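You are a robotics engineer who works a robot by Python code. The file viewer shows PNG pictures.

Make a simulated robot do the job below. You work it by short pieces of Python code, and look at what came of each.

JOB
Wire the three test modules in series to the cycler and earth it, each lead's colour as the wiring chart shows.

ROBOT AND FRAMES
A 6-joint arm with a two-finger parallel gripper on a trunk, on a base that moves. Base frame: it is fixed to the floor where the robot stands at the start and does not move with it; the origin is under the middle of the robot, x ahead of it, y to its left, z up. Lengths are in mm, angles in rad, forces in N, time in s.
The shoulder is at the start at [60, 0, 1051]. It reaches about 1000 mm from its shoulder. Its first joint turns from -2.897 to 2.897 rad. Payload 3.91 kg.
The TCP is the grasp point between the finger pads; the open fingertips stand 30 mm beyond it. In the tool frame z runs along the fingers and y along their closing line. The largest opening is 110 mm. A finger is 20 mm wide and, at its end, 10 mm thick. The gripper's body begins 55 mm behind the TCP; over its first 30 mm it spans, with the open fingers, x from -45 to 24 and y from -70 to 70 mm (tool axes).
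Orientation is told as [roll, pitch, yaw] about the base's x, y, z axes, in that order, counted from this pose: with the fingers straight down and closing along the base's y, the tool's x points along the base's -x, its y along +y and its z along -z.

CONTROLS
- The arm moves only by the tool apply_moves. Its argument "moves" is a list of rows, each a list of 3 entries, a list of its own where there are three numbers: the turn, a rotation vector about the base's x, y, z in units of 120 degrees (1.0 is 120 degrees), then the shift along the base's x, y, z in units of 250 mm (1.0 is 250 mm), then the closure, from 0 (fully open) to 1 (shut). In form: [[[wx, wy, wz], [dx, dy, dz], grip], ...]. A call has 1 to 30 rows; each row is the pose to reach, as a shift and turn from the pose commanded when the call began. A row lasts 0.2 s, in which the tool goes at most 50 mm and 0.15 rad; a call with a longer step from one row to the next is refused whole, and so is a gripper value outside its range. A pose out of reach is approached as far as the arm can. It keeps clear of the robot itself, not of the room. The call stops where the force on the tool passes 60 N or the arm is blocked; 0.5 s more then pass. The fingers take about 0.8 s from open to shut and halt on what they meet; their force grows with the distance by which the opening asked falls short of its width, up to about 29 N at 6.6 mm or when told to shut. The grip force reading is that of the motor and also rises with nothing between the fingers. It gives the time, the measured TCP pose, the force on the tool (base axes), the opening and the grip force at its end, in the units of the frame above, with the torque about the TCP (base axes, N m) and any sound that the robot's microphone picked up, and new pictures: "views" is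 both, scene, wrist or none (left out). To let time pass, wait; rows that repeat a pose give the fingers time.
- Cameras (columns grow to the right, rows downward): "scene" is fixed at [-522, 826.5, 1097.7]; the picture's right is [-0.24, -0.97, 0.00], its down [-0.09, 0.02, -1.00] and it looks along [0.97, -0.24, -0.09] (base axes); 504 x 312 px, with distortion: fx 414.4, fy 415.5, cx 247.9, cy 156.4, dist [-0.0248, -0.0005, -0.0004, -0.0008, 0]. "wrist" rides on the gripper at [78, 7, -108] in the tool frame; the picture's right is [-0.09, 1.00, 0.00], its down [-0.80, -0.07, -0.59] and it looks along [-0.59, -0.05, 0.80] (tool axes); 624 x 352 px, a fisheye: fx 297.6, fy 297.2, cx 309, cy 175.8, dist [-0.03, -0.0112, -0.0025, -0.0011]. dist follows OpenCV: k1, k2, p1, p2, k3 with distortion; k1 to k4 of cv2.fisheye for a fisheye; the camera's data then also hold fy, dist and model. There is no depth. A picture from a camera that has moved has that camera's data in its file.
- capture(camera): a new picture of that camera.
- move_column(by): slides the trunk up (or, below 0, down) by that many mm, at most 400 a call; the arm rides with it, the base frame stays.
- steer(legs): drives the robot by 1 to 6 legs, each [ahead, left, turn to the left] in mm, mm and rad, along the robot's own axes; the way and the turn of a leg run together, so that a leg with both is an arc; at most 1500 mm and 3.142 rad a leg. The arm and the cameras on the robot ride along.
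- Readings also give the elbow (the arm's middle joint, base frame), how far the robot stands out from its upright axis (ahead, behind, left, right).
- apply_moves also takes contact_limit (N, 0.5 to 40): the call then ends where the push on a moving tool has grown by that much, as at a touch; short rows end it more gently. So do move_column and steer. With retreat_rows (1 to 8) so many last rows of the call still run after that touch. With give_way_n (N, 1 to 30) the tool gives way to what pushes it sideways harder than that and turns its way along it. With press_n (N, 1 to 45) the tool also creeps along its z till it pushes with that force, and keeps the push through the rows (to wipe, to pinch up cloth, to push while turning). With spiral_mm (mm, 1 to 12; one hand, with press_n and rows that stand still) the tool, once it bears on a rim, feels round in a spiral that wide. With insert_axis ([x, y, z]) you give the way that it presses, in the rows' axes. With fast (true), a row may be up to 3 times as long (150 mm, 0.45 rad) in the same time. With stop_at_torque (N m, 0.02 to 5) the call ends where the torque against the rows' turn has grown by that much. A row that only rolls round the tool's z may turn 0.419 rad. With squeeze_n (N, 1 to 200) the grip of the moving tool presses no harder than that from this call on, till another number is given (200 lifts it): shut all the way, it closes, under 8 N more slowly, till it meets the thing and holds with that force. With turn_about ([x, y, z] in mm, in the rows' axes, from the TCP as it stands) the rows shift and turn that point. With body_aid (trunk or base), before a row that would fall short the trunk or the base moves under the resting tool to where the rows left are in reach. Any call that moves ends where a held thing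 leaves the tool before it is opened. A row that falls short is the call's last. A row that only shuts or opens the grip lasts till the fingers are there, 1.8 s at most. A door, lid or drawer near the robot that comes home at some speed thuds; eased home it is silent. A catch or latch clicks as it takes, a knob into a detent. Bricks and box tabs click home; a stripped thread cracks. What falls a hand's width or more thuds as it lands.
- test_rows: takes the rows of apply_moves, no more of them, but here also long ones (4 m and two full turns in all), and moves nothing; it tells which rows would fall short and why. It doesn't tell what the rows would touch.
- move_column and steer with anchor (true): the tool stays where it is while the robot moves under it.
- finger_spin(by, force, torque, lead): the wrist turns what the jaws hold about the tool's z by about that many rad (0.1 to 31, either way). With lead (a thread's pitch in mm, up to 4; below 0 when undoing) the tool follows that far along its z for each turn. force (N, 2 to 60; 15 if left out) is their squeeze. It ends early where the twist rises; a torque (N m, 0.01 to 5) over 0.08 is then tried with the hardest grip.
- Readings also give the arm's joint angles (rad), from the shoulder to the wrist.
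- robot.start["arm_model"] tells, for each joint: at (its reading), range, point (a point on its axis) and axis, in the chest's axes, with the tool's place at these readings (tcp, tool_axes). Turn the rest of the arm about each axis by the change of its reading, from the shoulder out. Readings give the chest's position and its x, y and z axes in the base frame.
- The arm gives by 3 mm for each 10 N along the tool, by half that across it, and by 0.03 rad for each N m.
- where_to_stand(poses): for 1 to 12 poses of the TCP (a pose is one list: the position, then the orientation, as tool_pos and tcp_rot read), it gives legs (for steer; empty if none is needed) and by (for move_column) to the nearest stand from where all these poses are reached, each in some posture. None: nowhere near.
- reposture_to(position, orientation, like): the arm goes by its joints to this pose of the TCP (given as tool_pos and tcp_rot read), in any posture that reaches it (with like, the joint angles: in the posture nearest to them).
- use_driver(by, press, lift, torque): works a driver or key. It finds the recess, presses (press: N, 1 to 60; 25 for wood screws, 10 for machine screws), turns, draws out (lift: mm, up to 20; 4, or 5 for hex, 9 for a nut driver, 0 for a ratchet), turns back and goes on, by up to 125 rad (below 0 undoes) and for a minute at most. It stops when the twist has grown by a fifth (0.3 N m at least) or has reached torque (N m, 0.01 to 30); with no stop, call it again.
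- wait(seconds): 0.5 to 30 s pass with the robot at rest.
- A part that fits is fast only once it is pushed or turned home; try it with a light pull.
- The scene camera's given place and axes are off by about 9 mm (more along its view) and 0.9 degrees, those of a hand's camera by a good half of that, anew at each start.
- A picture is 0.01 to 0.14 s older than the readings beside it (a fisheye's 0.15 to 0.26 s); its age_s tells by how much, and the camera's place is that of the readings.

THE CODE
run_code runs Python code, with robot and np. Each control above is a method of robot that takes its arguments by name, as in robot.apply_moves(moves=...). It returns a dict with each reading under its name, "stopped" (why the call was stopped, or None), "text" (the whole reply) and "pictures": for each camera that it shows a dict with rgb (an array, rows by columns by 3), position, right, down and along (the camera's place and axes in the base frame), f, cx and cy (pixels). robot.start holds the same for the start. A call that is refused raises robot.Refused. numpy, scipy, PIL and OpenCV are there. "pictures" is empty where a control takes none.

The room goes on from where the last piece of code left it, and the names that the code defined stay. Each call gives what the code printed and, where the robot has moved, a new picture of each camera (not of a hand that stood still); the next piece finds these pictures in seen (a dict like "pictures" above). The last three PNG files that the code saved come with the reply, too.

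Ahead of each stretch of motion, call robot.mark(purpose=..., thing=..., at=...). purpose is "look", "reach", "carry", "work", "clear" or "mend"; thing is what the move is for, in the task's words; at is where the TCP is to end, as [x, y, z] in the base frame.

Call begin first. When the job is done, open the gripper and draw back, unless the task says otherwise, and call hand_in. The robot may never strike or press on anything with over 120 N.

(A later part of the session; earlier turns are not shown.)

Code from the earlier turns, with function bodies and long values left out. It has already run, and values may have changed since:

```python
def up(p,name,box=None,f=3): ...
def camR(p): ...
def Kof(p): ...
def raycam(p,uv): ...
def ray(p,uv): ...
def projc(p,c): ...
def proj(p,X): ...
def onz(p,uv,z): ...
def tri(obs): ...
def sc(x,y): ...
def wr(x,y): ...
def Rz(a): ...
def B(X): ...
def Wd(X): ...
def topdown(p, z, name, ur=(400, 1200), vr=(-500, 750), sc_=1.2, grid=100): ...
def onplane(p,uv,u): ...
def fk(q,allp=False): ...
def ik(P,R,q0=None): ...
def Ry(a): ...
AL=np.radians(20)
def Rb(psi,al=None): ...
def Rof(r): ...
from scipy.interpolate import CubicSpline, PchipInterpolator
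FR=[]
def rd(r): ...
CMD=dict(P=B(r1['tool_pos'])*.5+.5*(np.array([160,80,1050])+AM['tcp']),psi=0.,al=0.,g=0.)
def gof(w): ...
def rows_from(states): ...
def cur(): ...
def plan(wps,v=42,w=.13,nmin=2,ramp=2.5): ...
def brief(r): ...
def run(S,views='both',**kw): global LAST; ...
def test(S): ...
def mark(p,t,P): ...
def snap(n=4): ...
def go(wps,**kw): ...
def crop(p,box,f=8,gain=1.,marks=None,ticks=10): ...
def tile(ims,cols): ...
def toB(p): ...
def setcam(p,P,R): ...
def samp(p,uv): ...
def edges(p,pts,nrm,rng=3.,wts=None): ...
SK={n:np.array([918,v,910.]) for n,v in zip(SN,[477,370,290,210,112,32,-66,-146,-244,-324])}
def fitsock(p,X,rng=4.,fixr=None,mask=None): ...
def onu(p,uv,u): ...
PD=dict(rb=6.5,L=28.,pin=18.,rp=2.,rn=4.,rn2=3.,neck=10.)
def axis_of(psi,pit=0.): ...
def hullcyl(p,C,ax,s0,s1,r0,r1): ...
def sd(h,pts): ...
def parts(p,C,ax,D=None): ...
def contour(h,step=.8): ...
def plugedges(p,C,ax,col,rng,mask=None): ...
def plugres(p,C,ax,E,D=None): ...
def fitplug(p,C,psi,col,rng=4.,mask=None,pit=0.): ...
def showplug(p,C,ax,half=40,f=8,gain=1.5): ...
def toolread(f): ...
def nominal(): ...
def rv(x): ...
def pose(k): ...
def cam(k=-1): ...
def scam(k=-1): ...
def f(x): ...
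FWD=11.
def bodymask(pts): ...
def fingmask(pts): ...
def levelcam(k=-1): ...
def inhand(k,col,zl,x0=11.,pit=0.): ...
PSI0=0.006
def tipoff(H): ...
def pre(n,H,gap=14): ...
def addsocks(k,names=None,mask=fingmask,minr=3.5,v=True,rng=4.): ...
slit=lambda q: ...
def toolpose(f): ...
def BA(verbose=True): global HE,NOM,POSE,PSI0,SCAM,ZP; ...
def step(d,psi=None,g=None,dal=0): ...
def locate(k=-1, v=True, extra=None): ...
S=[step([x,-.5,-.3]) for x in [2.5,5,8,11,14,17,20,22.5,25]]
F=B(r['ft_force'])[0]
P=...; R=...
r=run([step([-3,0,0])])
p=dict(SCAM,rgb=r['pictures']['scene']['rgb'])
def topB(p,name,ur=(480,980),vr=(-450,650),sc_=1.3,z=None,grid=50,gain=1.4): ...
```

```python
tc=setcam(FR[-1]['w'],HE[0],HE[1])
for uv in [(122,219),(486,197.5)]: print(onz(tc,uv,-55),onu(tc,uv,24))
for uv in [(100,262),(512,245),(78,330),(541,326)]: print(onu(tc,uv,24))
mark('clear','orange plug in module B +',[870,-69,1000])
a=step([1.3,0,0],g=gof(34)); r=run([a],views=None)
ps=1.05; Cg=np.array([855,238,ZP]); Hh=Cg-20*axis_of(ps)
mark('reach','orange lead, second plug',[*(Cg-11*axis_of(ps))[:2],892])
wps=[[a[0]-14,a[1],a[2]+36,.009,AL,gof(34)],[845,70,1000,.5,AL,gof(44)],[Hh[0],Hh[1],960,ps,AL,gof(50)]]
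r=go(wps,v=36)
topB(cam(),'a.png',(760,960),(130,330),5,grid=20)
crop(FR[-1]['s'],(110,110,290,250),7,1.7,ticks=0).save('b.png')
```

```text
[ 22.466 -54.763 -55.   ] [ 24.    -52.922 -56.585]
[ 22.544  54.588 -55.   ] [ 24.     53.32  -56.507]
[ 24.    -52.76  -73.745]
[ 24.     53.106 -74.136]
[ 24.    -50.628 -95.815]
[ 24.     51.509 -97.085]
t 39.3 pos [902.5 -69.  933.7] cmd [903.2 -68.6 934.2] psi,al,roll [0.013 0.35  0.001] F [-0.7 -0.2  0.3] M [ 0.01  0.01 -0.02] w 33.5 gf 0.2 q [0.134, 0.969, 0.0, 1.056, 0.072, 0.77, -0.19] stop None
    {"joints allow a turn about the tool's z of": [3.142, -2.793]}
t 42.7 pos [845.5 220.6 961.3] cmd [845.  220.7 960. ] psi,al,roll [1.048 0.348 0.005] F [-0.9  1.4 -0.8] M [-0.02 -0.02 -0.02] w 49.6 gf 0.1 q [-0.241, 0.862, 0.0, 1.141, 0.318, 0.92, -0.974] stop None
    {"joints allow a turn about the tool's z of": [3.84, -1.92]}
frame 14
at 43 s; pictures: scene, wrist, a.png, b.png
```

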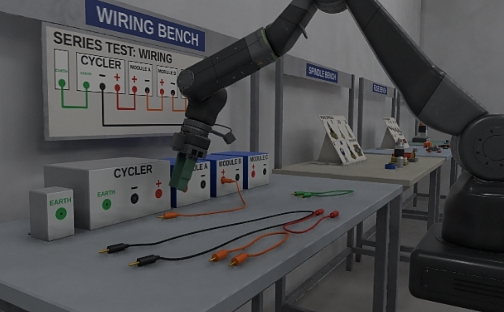

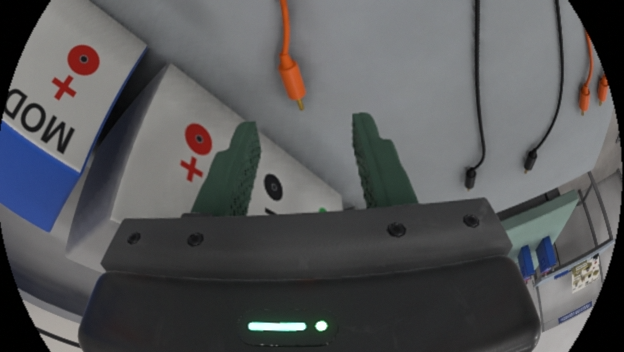

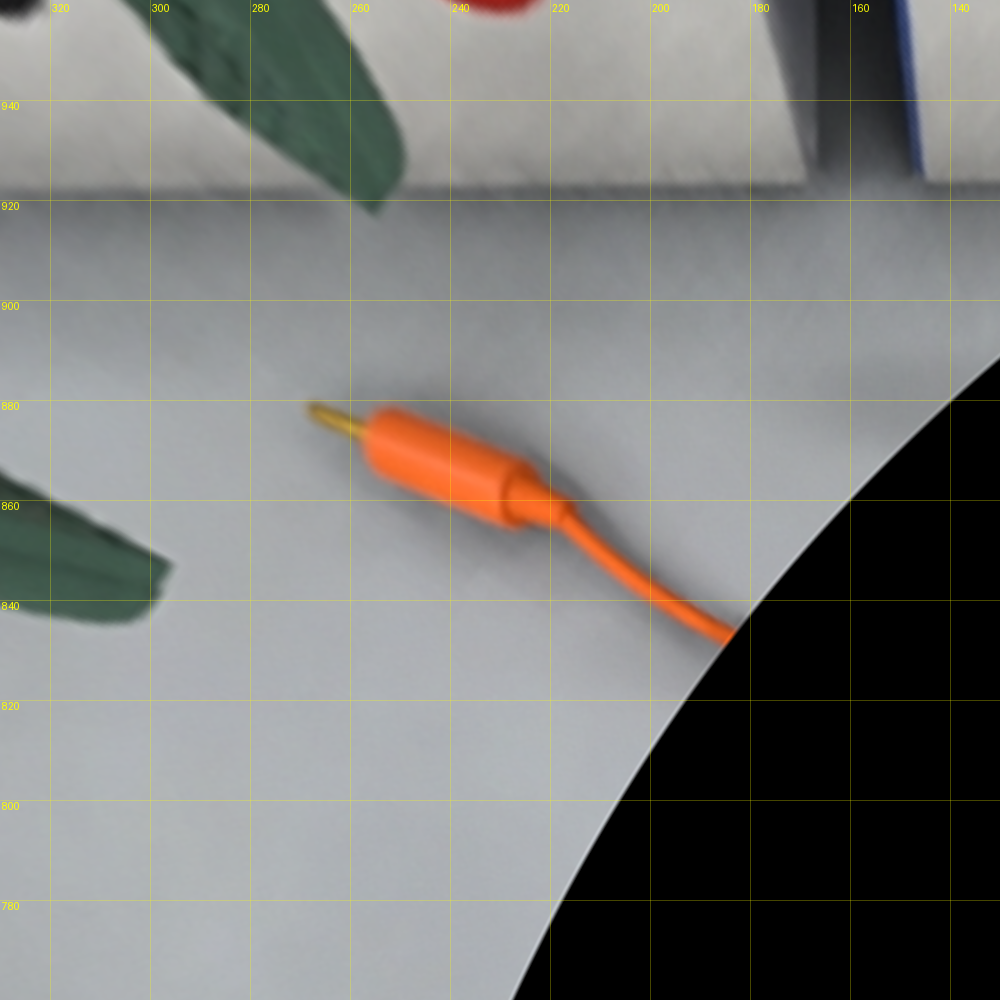

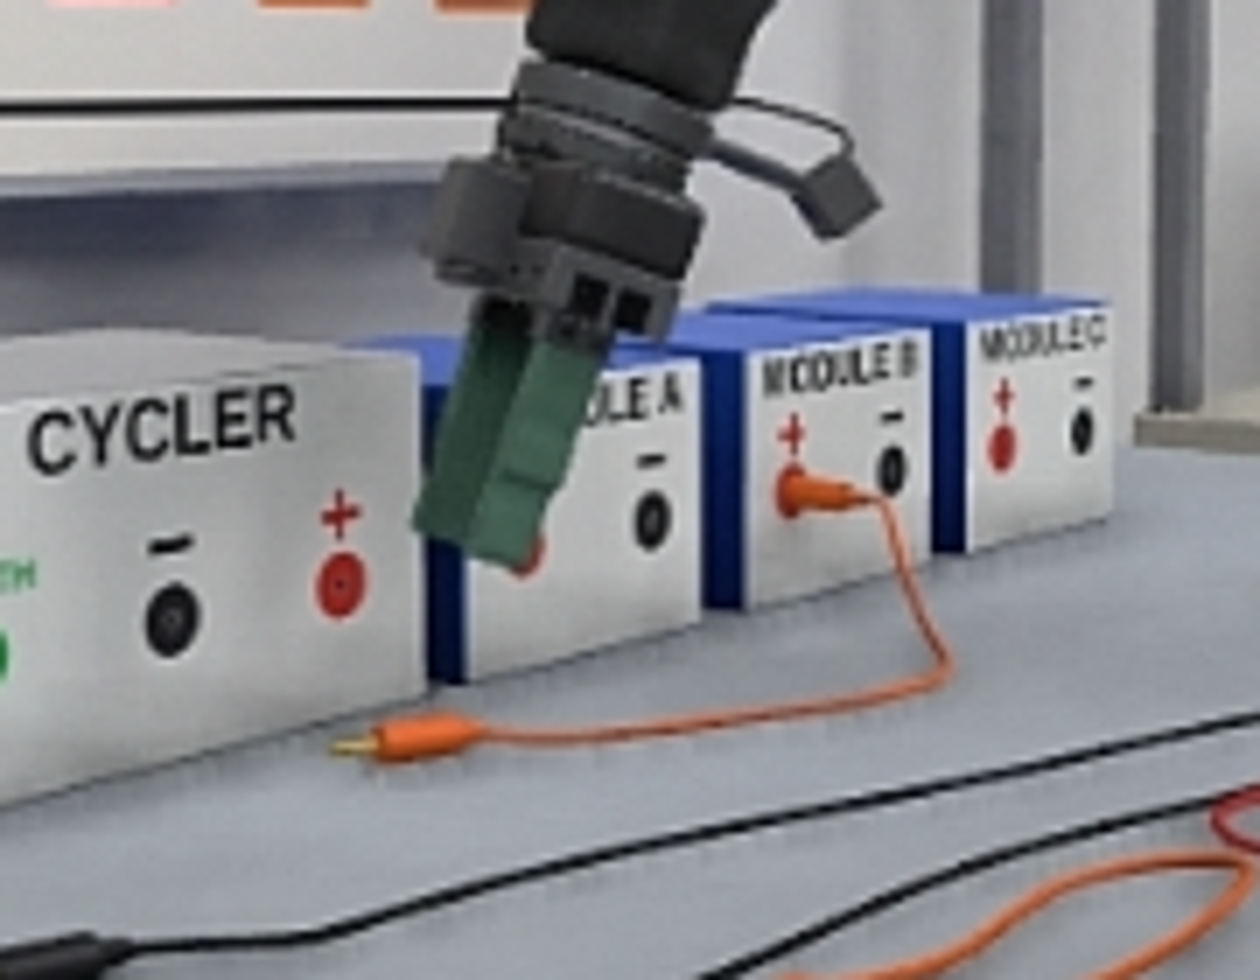

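```python
def plan(wps,v=42,w=.13,nmin=2,ramp=2.5):
    A=np.array([cur()]+[np.array(x,float) for x in wps])
    def seglen(A): 
        d=np.diff(A,axis=0); return np.maximum(np.maximum(np.linalg.norm(d[:,:3],axis=1)/v,np.hypot(d[:,3],d[:,4])/w),1e-6)
    t=np.r_[0,np.cumsum(seglen(A)**.75)]
    f=PchipInterpolator(t,A); tt=np.linspace(0,t[-1],800); Q=f(tt)
    L=np.r_[0,np.cumsum(seglen(Q))]
    n=nmin
    while True:
        k=np.arange(n); sp=np.minimum(np.minimum(1,(k+.8)/ramp),np.interp(n-1-k,[0,1,2,3],[.06,.3,.65,1]))
        if sp.sum()>=L[-1]: break
        n+=1
    c_=np.cumsum(sp)/sp.sum()*L[-1]
    S=f(np.interp(c_,L,tt)); S[-1]=A[-1]
    return S
def findplug(uv0,psi,col,k=-1,loc=False,mask=None,rng=6.):
    if loc: POSE[k%len(FR)]=locate(k)
    p=cam(k); o=fitplug(p,np.array([*uv0,ZP]),psi,col,rng,mask=mask); o=fitplug(p,o[0],o[1],col,2.5,mask=mask)
    print('plug',o[0],np.round(o[1:4],3))
    ps_=scam(k); tile([showplug(p,o[0],axis_of(o[1]),48,7),showplug(ps_,o[0],axis_of(o[1]),21,16,1.8)],2).save('a.png')
    return o[0],o[1]
C,ps=findplug((866.5,240),1.15,'orange',loc=True)
ZG=891.8
def grasp(C,ps,lat=0.,zg=None,wopen=None):
    G=C-FWD*axis_of(ps)+lat*axis_of(ps+np.pi/2); g=CMD['g'] if wopen is None else gof(wopen); zg=zg or ZG
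    M=G-2*axis_of(ps)
    S=plan([[M[0],M[1],915,ps,AL,g],[G[0],G[1],zg,ps,AL,g]],v=26)
    e=S[-1].copy(); e[5]=1.; r=run(np.r_[S,[e]]); FR[-1]['w'],FR[-1]['s'],_=snap(2)
    return r
r=grasp(C,ps-.05,lat=3.5,wopen=36)
ZL=-26.46
H=inhand(-1,'orange',ZL); showplug(levelcam(),H[0],axis_of(H[1]),55,8).save('b.png')
```

```text
locate ['c+', 'A+'] [ 0.02 -1.45  0.4  -0.05 -0.01 -0.01] res 0.0625
plug [866.395 237.77  866.02 ] [1.181 0.153 0.144]
t 44.8 pos [858.2 228.1 891.5] cmd [858.5 229.3 891.8] psi,al,roll [1.125 0.346 0.005] F [ 0.4 -1.5  0.2] M [ 0.01 -0.01  0.01] w 12.7 gf 29.0 q [-0.239, 0.995, 0.0, 1.091, 0.36, 0.866, -1.094] stop None
    {"joints allow a turn about the tool's z of": [4.014, -1.92]}
frame 15
in hand [ 12.837  -0.182 -26.46 ] [-0.011 -0.237  0.393]
at 45 s; pictures: scene, wrist, a.png, b.png
```

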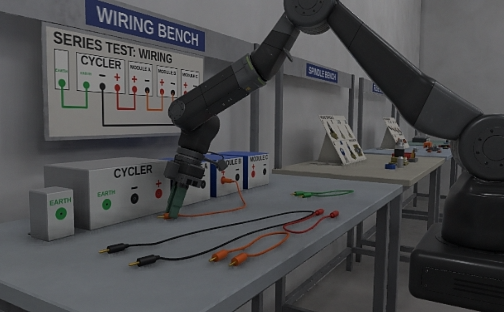

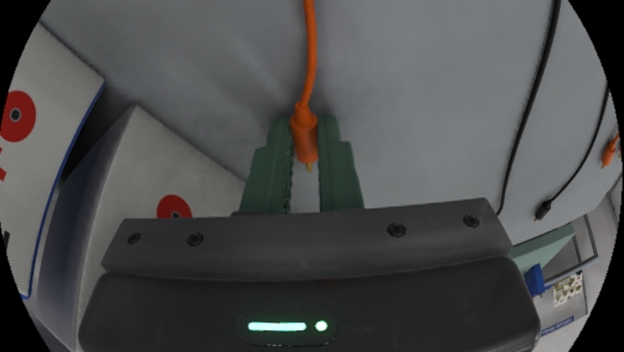

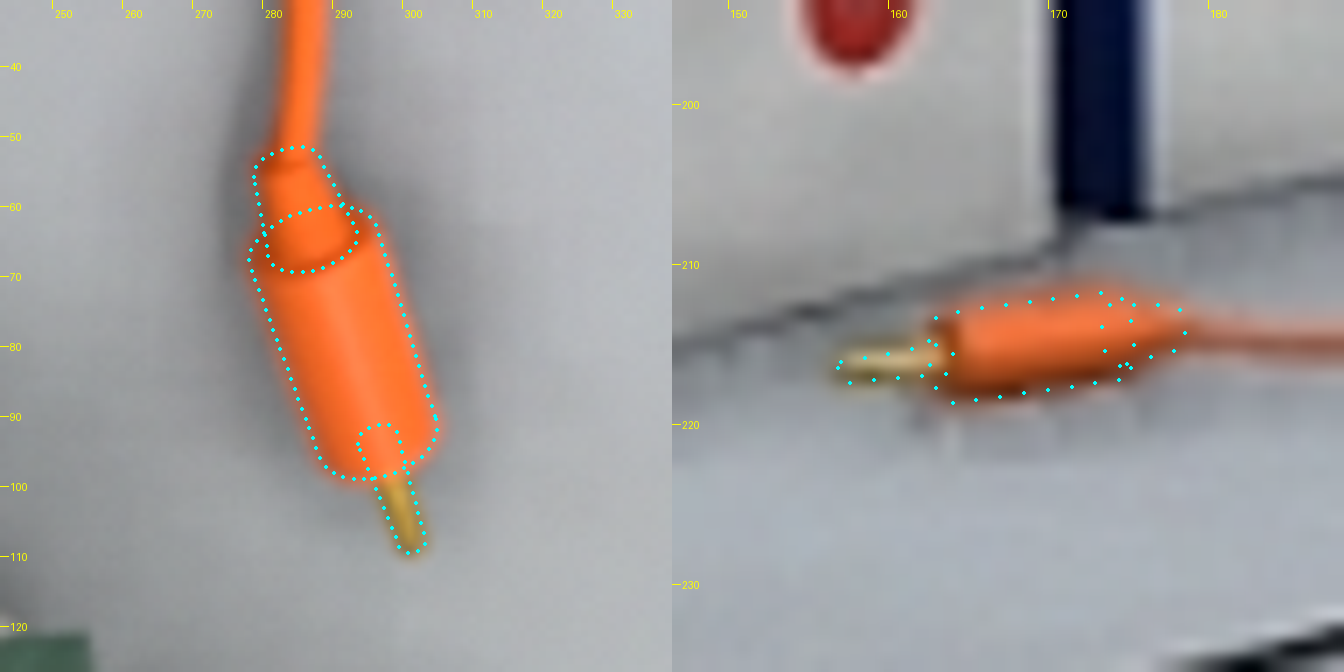

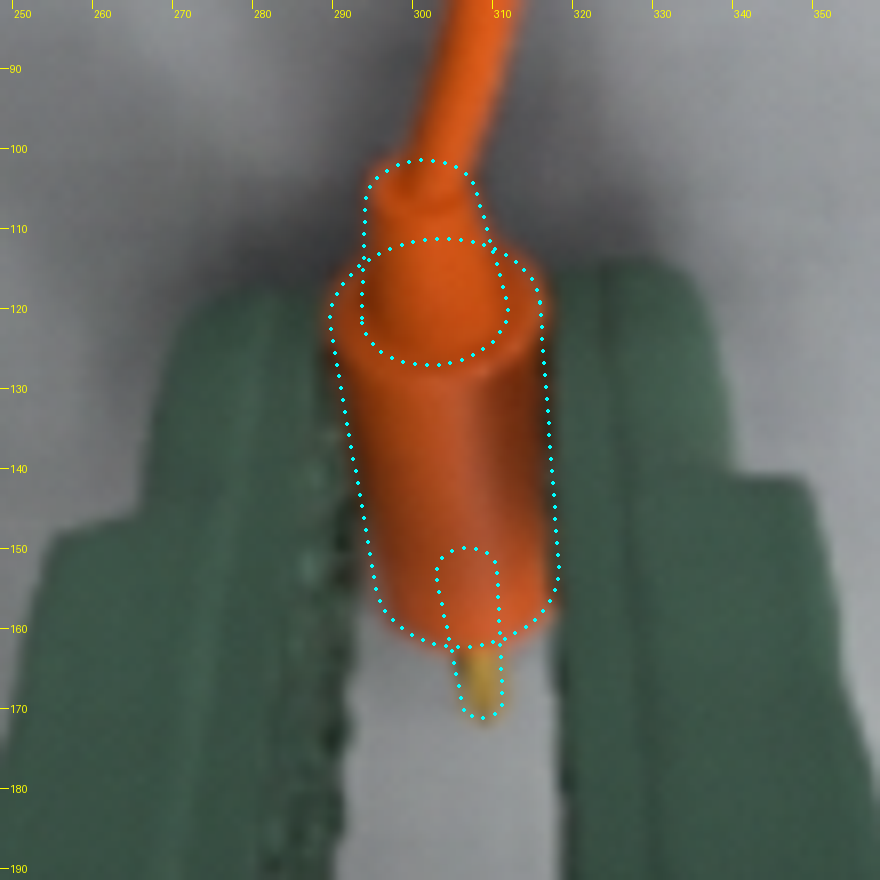

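```python
def zl_est(k=-1):
    f=FR[k]; z=toolpose(f)[0][2]; print('grasp z',z,'first grasp',toolpose(FR[5])[0][2])
    return -26.46+.7*(toolpose(FR[5])[0][2]-z)
ZL=zl_est(); H=inhand(-1,'orange',ZL)
def tipoff(H): return np.array([H[0][0]+PD['L']/2+PD['pin']+.5,-.3,H[0][2]])
def check(n,col):
    global H,DEL
    P,R=locate(extra=n); hr=Rb(0)@R.T@(SK[n]-P); H2=inhand(-1,col,H[0][2]); DEL=hr-tipoff(H)
    print('hole rel',hr,'tip',tipoff(H),'delta',DEL)
    p=scam(); ax=R@Rb(0).T@[1,0,0]; Cw=P+R@Rb(0).T@H[0]; c=proj(p,SK[n]).astype(int)
    lc=levelcam(); aim=tipoff(H)+[DEL[0],0,0]
    tile([crop(lc,(275,100,345,205),8,1.6,[proj(lc,hr),proj(lc,aim)]),crop(p,(c[0]-10,c[1]-15,c[0]+35,c[1]+15),20,1.8,np.r_[np.concatenate([contour(h,.9)[0] for h in parts(p,Cw,ax)]),[proj(p,SK[n])]])],2).save('a.png')
T=pre('A-',H,7)
mark('carry','orange lead, second plug to module A -',SK['A-']+[-26,0,26.5])
a=cur()
r=go([[a[0]-8,a[1]-14,925,a[3]-.1,AL,1],[835,110,950,.45,AL,1],[853,T[1]+3,T[2]+1,PSI0+.02,AL,1],[*T,PSI0,AL,1]],v=32)
check('A-','orange')
```

```text
grasp z 892.3045684401889 first grasp 892.3456590533349
in hand [ 12.747  -0.181 -26.431] [-0.011 -0.231  0.419]
t 47.9 pos [878.4  30.9 935.9] cmd [878.4  30.7 935.2] psi,al,roll [ 0.014  0.346 -0.002] F [ 0.9  0.6 -0.4] M [ 0.   -0.03 -0.03] w 12.7 gf 29.4 q [-0.028, 0.895, 0.0, 1.223, -0.012, 0.675, 0.023] stop None
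    {"joints allow a turn about the tool's z of": [2.967, -2.967]}
frame 16
locate ['c-', 'c+', 'A+', 'A-', 'B+', 'B-', 'C+'] [-0.52 -0.57  0.37 -0.02 -0.   -0.11] res 0.3
in hand [ 12.872  -0.449 -26.431] [-0.004 -0.419  0.478]
hole rel [ 50.688   0.338 -27.458] tip [ 43.247  -0.3   -26.431] delta [ 7.441  0.638 -1.027]
at 48 s; pictures: scene, wrist, a.png
```

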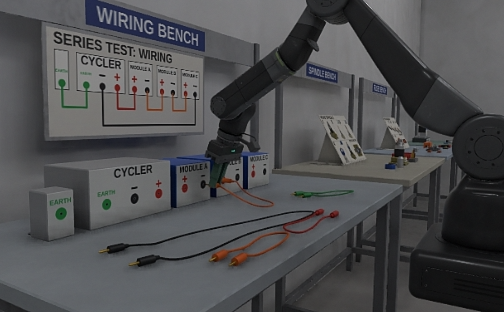

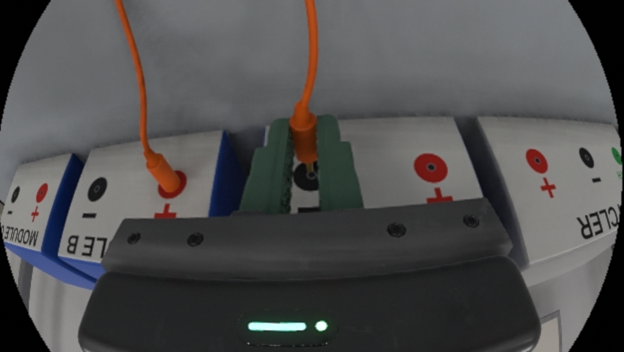

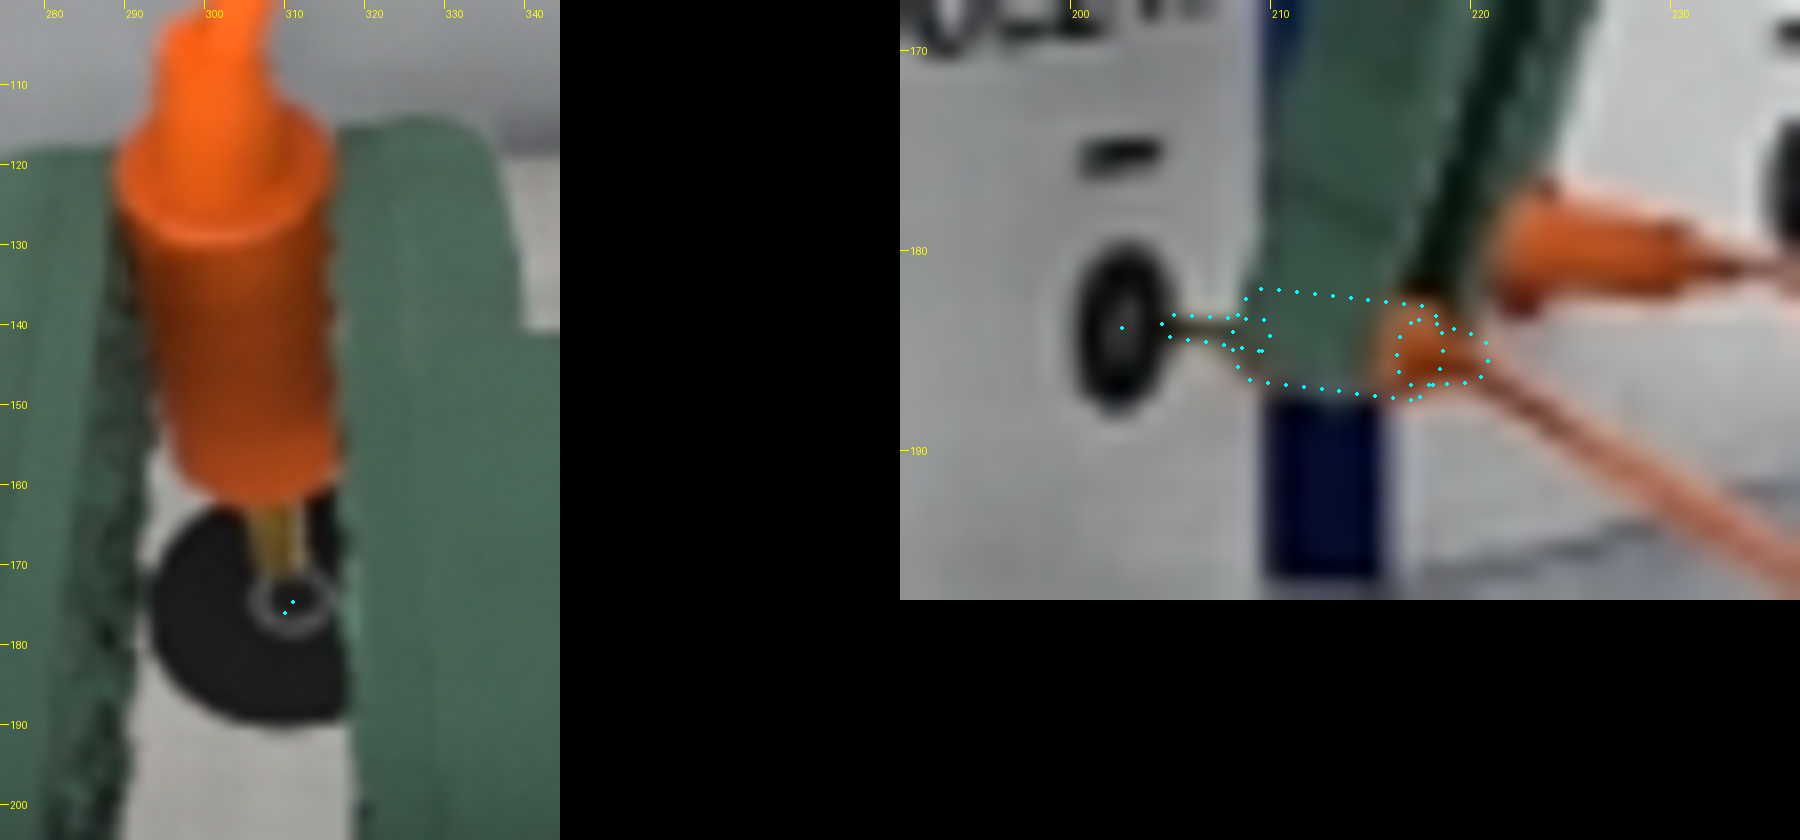

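```python
def insert(n,thing,dy=None,dz=None,over=4.5):
    gap=DEL[0]; dy=DEL[1] if dy is None else dy; dz=DEL[2] if dz is None else dz
    tot=gap+17+over; mark('work',thing,step([gap+17,dy,dz]))
    xs=np.linspace(0,tot,int(np.ceil(tot/3.8))+1)[1:]
    S=[step([x,dy*min(1,x/(.6*gap)),dz*min(1,x/(.6*gap))]) for x in xs]
    r=run(S,views=None,contact_limit=20)
    if r['stopped'] or 'snap' not in str(r.get('heard')): print('NOT AS EXPECTED',r['text']); return False
    r=run([step([-4.5,0,0]),step([-over-3.5,0,0])]); FR[-1]['w'],FR[-1]['s'],_=snap(2)
    P,R=locate(); print('hole rel',Rb(0)@R.T@(SK[n]-P),'body front',H[0][0]+13.5,'pull',B(r['ft_force'])[0])
    return True
insert('A-','orange plug into module A -')
```

```text
t 49.8 pos [902.6  31.1 935.7] cmd [907.4  31.6 934.2] psi,al,roll [ 0.014  0.334 -0.001] F [-14.1  -0.1   0.3] M [-0.03  0.28  0.03] w 12.7 gf 29.4 q [-0.028, 0.948, 0.0, 1.114, -0.009, 0.747, 0.021] stop None
    {"joints allow a turn about the tool's z of": [2.967, -2.967], 'heard': 'snap'}
t 50.3 pos [902.1  31.  935.3] cmd [899.4  31.6 934.2] psi,al,roll [ 0.013  0.348 -0.001] F [ 4.8  0.3 -1.6] M [-0.02 -0.08 -0.03] w 12.7 gf 28.4 q [-0.028, 0.937, 0.0, 1.138, -0.01, 0.716, 0.023] stop None
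    {"joints allow a turn about the tool's z of": [2.967, -2.967]}
frame 17
locate ['c-', 'c+', 'A+', 'B+', 'B-'] [ 0.8  -0.58  0.27 -0.11 -0.01 -0.02] res 0.075
hole rel [ 26.8    -0.119 -26.588] body front 26.246743262626186 pull 4.803911335581544
at 50 s; pictures: scene, wrist
```

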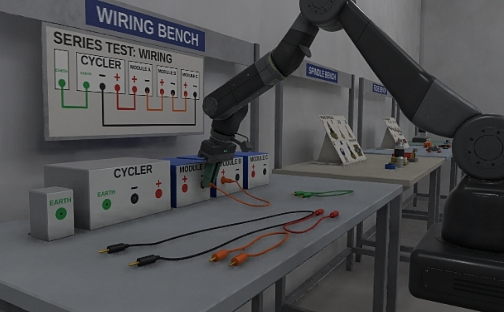

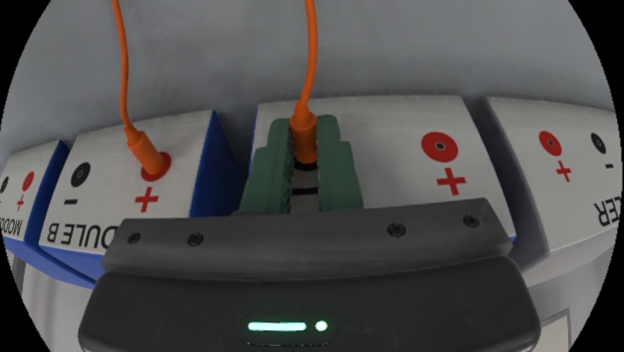

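```python
def scenefit(uv,psi,col,k=-1):
    p=scam(k); o=fitplug(p,onz(p,uv,ZP),psi,col,3.); print('scene plug',o[0],np.round(o[1:4],2)); return o[0],o[1]
def release(thing):
    a=step([2,0,0],g=gof(32)); mark('clear',thing,a[:3]+[-14,0,36]); run([a],views=None)
    return [a[0]-14,a[1],a[2]+36,a[3],AL,a[5]]
def hover(C,ps,w=32): 
    h=C-20*axis_of(ps); return [h[0],h[1],950,ps,AL,gof(w)]
C,ps=scenefit((117,248),1.3,'black')
w1=release('orange plug in module A -')
mark('reach','black lead, first plug',[*(C-11*axis_of(ps))[:2],892])
r=go([w1,[820,240,1005,.6,AL,gof(34)],hover(C,ps,36)],v=42)
C,ps=findplug(C[:2],ps,'black')
```

```text
scene plug [771.536 477.207 866.02 ] [1.34 0.18 0.08]
t 51.3 pos [900.   32.9 935.3] cmd [901.4  31.6 934.2] psi,al,roll [ 0.01   0.352 -0.004] F [ 0.1 -0.6 -0.1] M [-0.02  0.01 -0.04] w 32.3 gf 0.1 q [-0.028, 0.935, 0.0, 1.143, -0.012, 0.712, 0.023] stop None
    {"joints allow a turn about the tool's z of": [2.967, -2.967]}
t 54.7 pos [766.4 457.9 950.8] cmd [766.9 457.8 950. ] psi,al,roll [1.338 0.345 0.003] F [-0.3  0.6  0.5] M [ 0.03  0.01 -0.02] w 35.3 gf 0.0 q [-0.63, 0.913, 0.0, 1.077, 0.286, 0.904, -0.857] stop None
    {"joints allow a turn about the tool's z of": [3.84, -2.094]}
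frame 18
plug [771.418 479.75  866.02 ] [1.357 0.121 0.178]
at 55 s; pictures: scene, wrist, a.png
```

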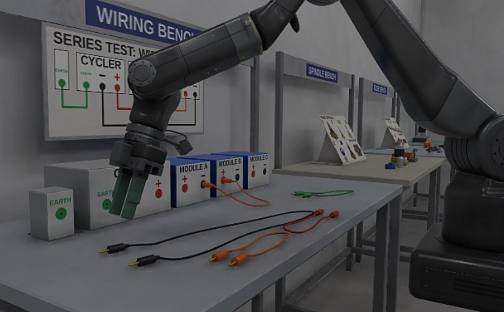

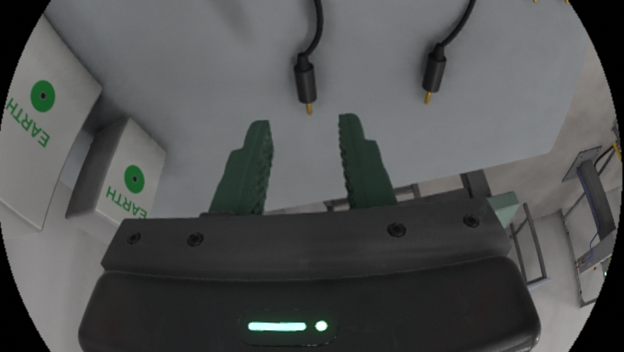

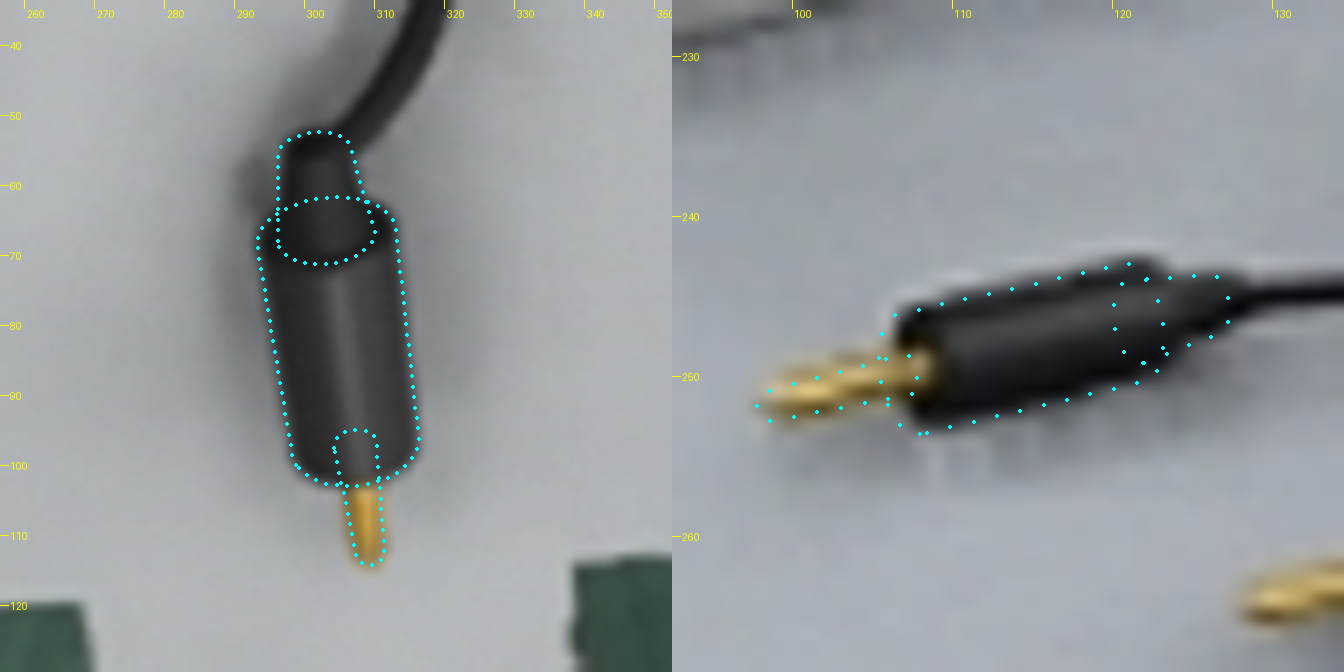

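```python
def held(col):
    global H,ZL
    ZL=zl_est(); H=inhand(-1,col,ZL); showplug(levelcam(),H[0],axis_of(H[1]),55,6,2.).save('b.png')
    ok=11<LAST['width']<14.5 and LAST['gripper_force']>20 and 9<H[0][0]<16 and not LAST['stopped']; print('held',ok); return ok
def arrive(n,side=1):
    T=pre(n,H,7)+[0,.4,-.7]
    return [[T[0]-25,T[1]+3*side,T[2]+1.5,PSI0,AL,1],[*T,PSI0,AL,1]]
r=grasp(C-.5*axis_of(ps),ps)
if held('black'):
    a=cur(); mark('carry','black lead, first plug to cycler -',SK['c-']+[-26,0,26.5])
    r=go([[a[0]+2,a[1]-8,925,a[3]-.08,AL,1],[805,365,960,.6,AL,1]]+arrive('c-'),v=32)
    check('c-','black')
```

```text
t 56.6 pos [769.  468.4 891.5] cmd [769.  468.5 891.8] psi,al,roll [1.353 0.348 0.   ] F [ 0.1 -0.4  0.6] M [-0.04 -0.01  0.01] w 12.9 gf 28.9 q [-0.642, 1.011, 0.0, 1.066, 0.309, 0.82, -0.899] stop None
    {"joints allow a turn about the tool's z of": [3.84, -2.094]}
frame 19
grasp z 891.9563109960886 first grasp 892.3456590533349
in hand [  9.747  -0.127 -26.187] [-0.013  0.174  0.424]
held True
t 59.9 pos [879.1 290.9 934.6] cmd [879.  291.2 934.3] psi,al,roll [ 0.012  0.352 -0.003] F [ 0.2 -0.2 -0.5] M [0. 0. 0.] w 12.9 gf 29.2 q [-0.449, 0.965, 0.0, 1.122, -0.22, 0.745, 0.574] stop None
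    {"joints allow a turn about the tool's z of": [2.443, -3.491]}
frame 20
locate ['E', 'cE', 'c-', 'c+', 'A+', 'A-'] [-2.26 -0.55 -0.25  0.11  0.02  0.07] res 0.1125
in hand [  9.544  -0.352 -26.187] [-0.003  0.031  0.391]
hole rel [ 48.921  -0.237 -26.157] tip [ 40.247  -0.3   -26.187] delta [8.675 0.063 0.03 ]
at 60 s; pictures: scene, wrist, b.png, a.png
```

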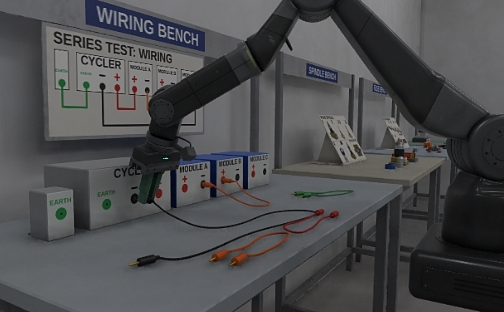

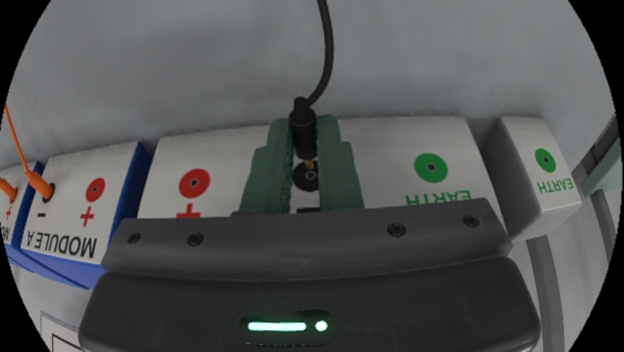

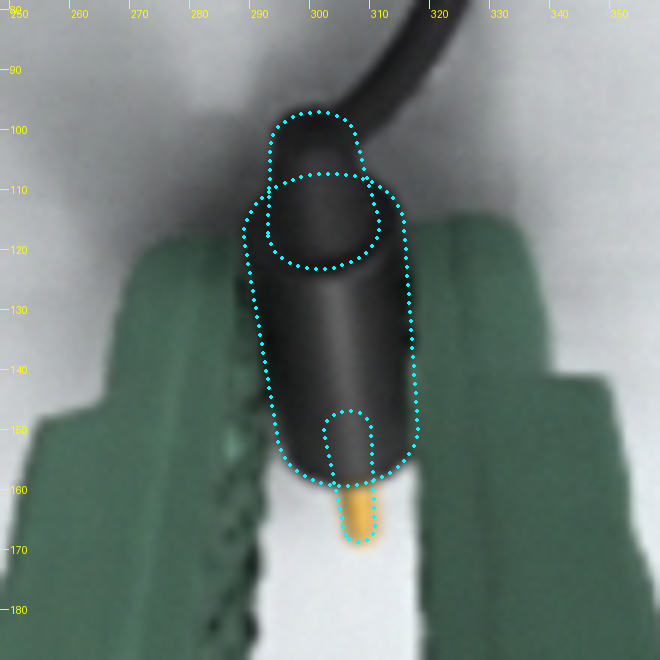

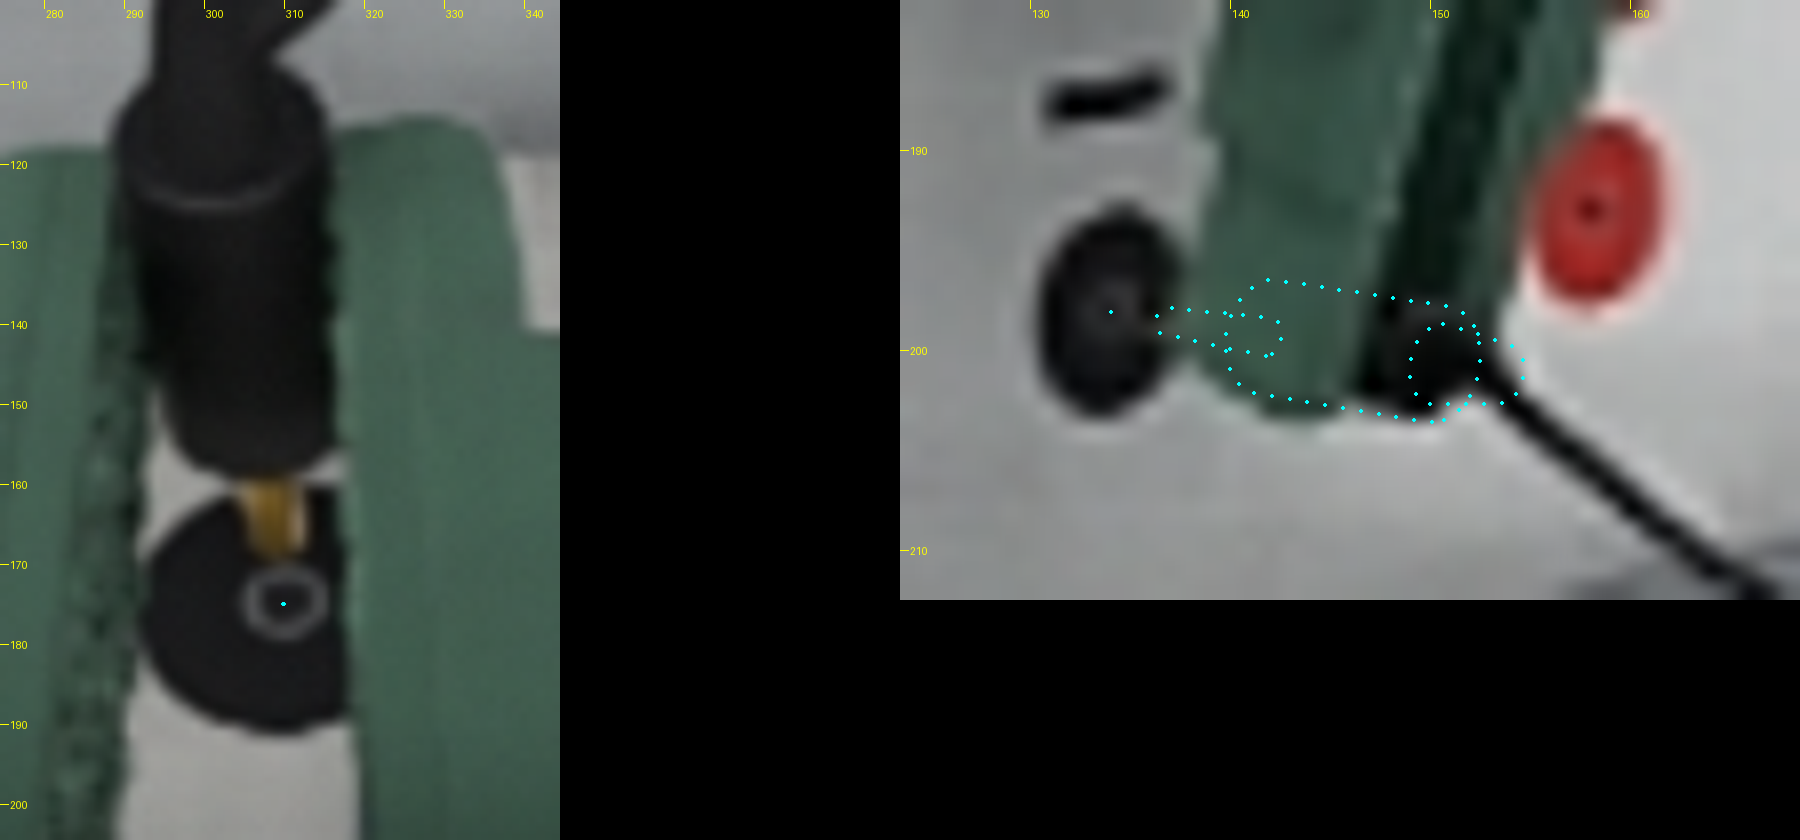

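```python
def insert(n,thing,dy=None,dz=None,over=4.7):
    gap=(DEL[0]+7)/2; dy=DEL[1] if dy is None else dy; dz=DEL[2] if dz is None else dz
    tot=gap+17+over; mark('work',thing,step([gap+17,dy,dz]))
    xs=np.linspace(0,tot,int(np.ceil(tot/3.8))+1)[1:]
    S=[step([x,dy*min(1,x/(.6*gap)),dz*min(1,x/(.6*gap))]) for x in xs]
    r=run(S,views=None,contact_limit=22)
    if r['stopped'] or 'snap' not in str(r.get('heard')): print('NOT AS EXPECTED',r['text']); return False
    back=np.clip((-B(r['ft_force'])[0]+4.5)/2.4,6.5,10)
    r=run([step([-back*.6,0,0]),step([-back,0,0])]); FR[-1]['w'],FR[-1]['s'],_=snap(2)
    P,R=locate(); print('hole rel',Rb(0)@R.T@(SK[n]-P),'body front',H[0][0]+13.5,'pull',B(r['ft_force'])[0])
    return True
insert('c-','black plug into cycler -')
topB(scam(),'b.png')
```

```text
t 61.9 pos [903.  291.7 934.2] cmd [908.5 291.5 934.3] psi,al,roll [ 0.007  0.338 -0.005] F [-13.5  -2.7   0.4] M [-0.07  0.29 -0.08] w 12.9 gf 29.4 q [-0.429, 1.021, 0.0, 0.998, -0.19, 0.824, 0.531] stop None
    {"joints allow a turn about the tool's z of": [2.443, -3.491], 'heard': 'snap'}
t 62.4 pos [902.6 291.6 933.7] cmd [901.  291.4 934.3] psi,al,roll [ 0.007  0.349 -0.002] F [ 5.2 -1.1  0.8] M [-0.01 -0.14 -0.06] w 12.9 gf 29.3 q [-0.433, 1.009, 0.0, 1.025, -0.201, 0.794, 0.543] stop None
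    {"joints allow a turn about the tool's z of": [2.443, -3.491]}
frame 21
locate ['E', 'cE', 'c+', 'A+', 'A-'] [ 0.69 -0.28  0.46 -0.16 -0.01  0.04] res 0.115
hole rel [ 23.329  -0.153 -26.145] body front 23.246580845897853 pull 5.24786739739668
at 62 s; pictures: scene, wrist, b.png
```

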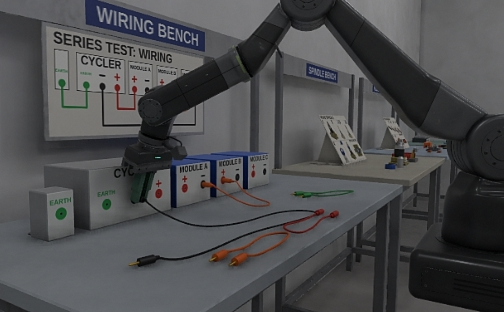

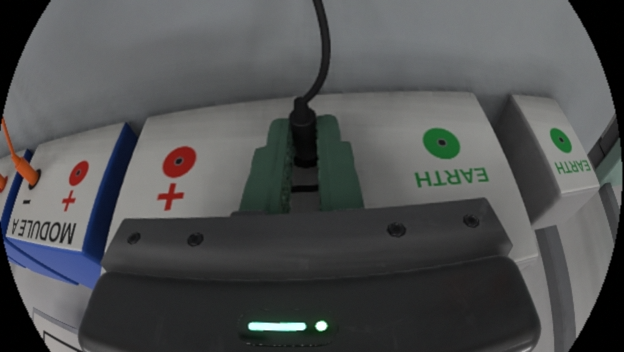

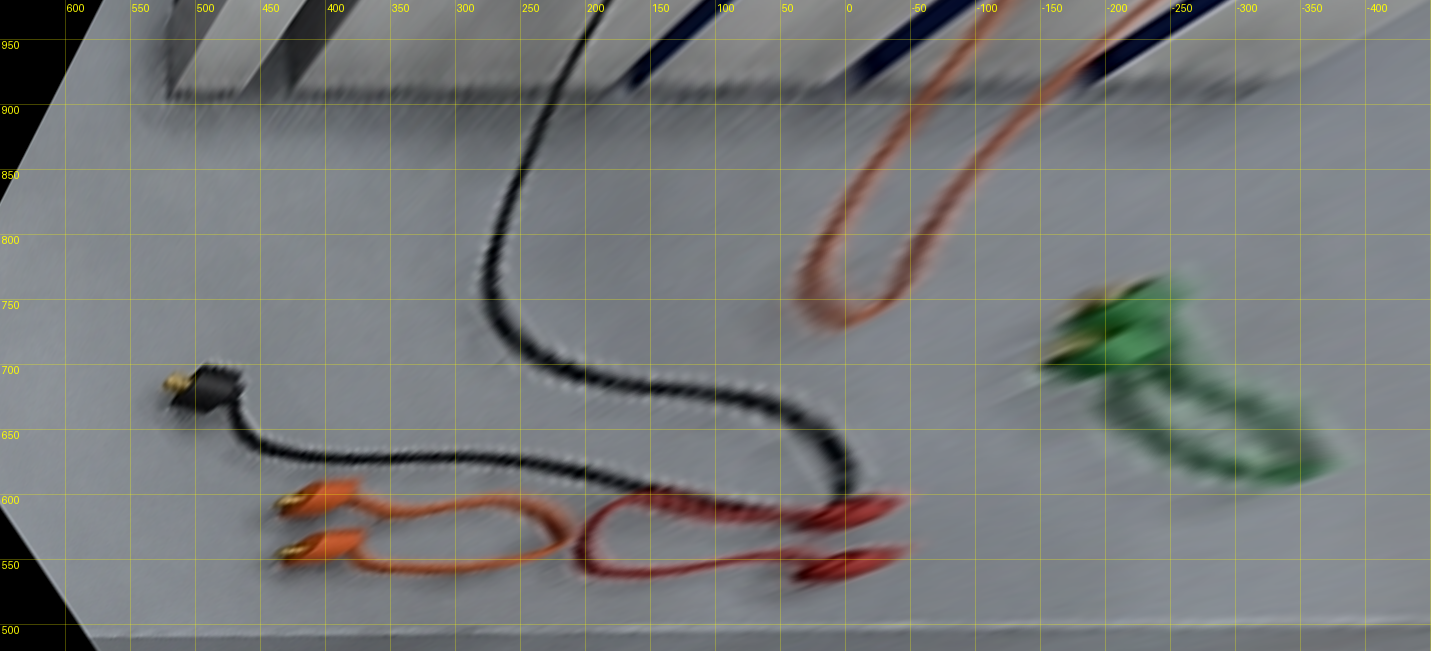

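```python
C,ps=scenefit((146,260),1.4,'black')
w1=release('black plug in cycler -')
mark('reach','black lead, second plug',[*(C-11*axis_of(ps))[:2],892])
r=go([w1,[780,385,995,.65,AL,gof(34)],hover(C,ps,36)],v=42)
C,ps=findplug(C[:2],ps,'black')
```

```text
scene plug [680.55  492.402 866.02 ] [1.33 0.15 0.06]
t 63.2 pos [901.8 292.3 935.3] cmd [903.  291.5 934.3] psi,al,roll [ 0.007  0.351 -0.002] F [-0.1  0.1 -0.6] M [0.01 0.   0.02] w 31.5 gf 0.0 q [-0.433, 1.009, 0.0, 1.025, -0.202, 0.794, 0.546] stop None
    {"joints allow a turn about the tool's z of": [2.443, -3.491]}
t 66.7 pos [674.9 474.4 950.7] cmd [675.7 473.  950. ] psi,al,roll [1.322 0.348 0.002] F [1.  0.9 0.4] M [-0.01 -0.03 -0.01] w 34.7 gf 0.1 q [-0.754, 0.787, 0.0, 1.33, 0.278, 0.744, -0.749] stop None
    {"joints allow a turn about the tool's z of": [3.665, -2.269]}
frame 22
plug [680.323 494.882 866.02 ] [1.341 0.092 0.108]
at 67 s; pictures: scene, wrist, a.png
```

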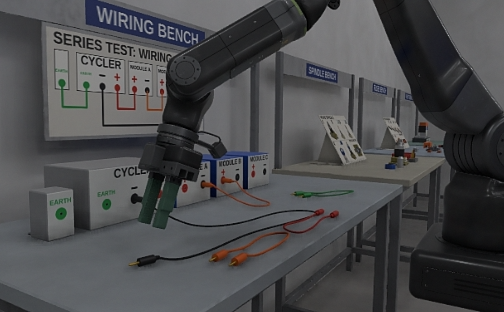

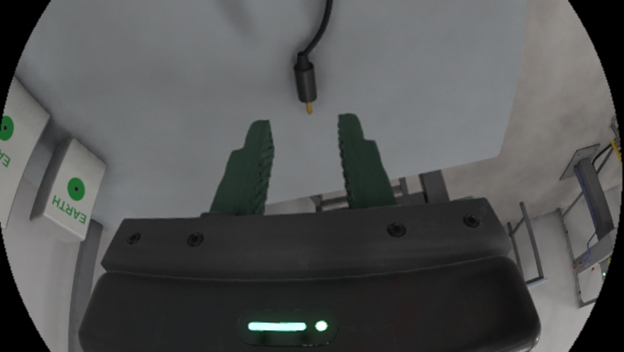

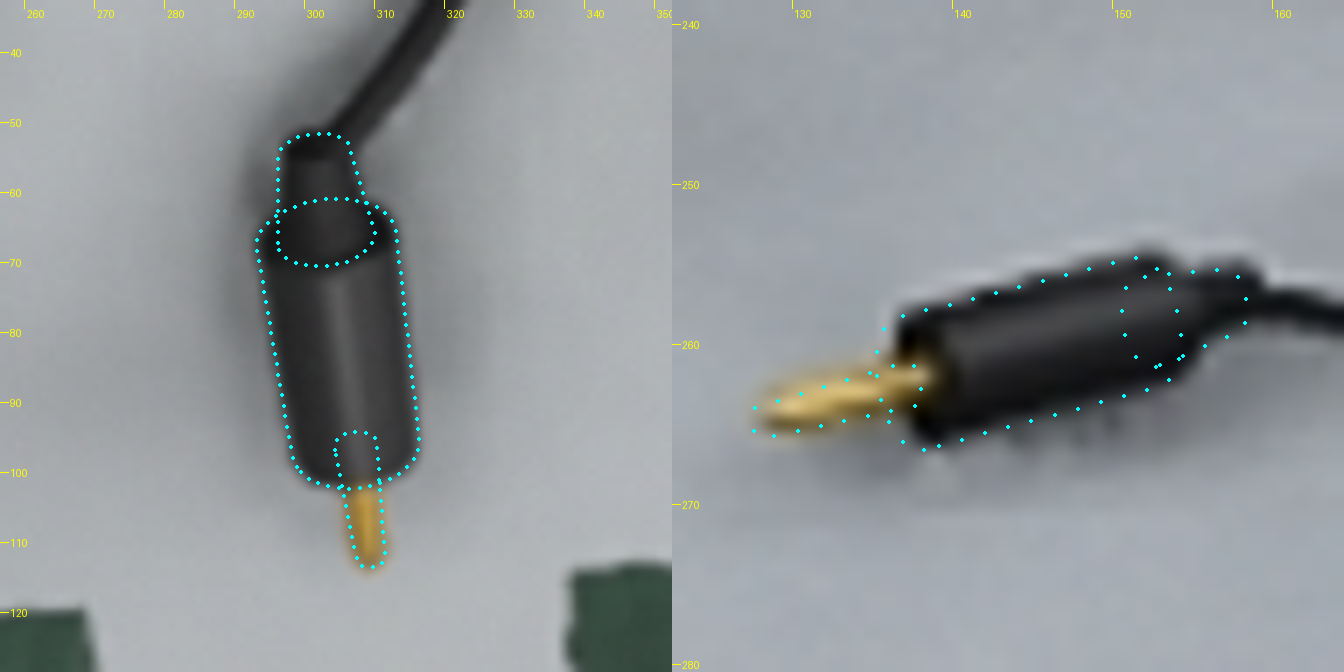

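```python
r=grasp(C-1.5*axis_of(ps),ps)
if held('black'):
    a=cur(); mark('carry','black lead, second plug to module C -',SK['C-']+[-26,0,26.5])
    wps=[[a[0]+2,a[1]-10,935,a[3]-.05,AL,1],[690,350,1090,1.0,AL,1],[720,150,1255,.6,AL,1],[800,-60,1310,.3,AL,1]]
    test(plan(wps)); r=go(wps)
    crop(FR[-1]['s'],(110,100,370,290),5,1.7,ticks=0).save('a.png')
```

```text
t 68.8 pos [677.9 483.5 892.1] cmd [677.5 482.7 891.8] psi,al,roll [1.341 0.346 0.   ] F [0.4 0.  1. ] M [ 0.04 -0.02  0.02] w 12.6 gf 28.8 q [-0.763, 0.897, 0.0, 1.319, 0.312, 0.656, -0.803] stop None
    {"joints allow a turn about the tool's z of": [3.665, -2.094]}
frame 23
grasp z 892.0907058666462 first grasp 892.3456590533349
in hand [ 11.797  -0.229 -26.282] [0.    0.182 0.467]
held True
every row is in reach
t 74.2 pos [ 799.8  -60.  1311.1] cmd [ 800.  -60. 1310.] psi,al,roll [ 0.303  0.345 -0.003] F [ 0.3  1.  -0.1] M [-0.03  0.03 -0.02] w 12.6 gf 29.3 q [0.18, 0.524, 0.0, 0.728, 0.155, 1.58, -0.457] stop None
    {"joints allow a turn about the tool's z of": [3.316, -2.443]}
frame 24
at 74 s; pictures: scene, wrist, b.png, a.png
```

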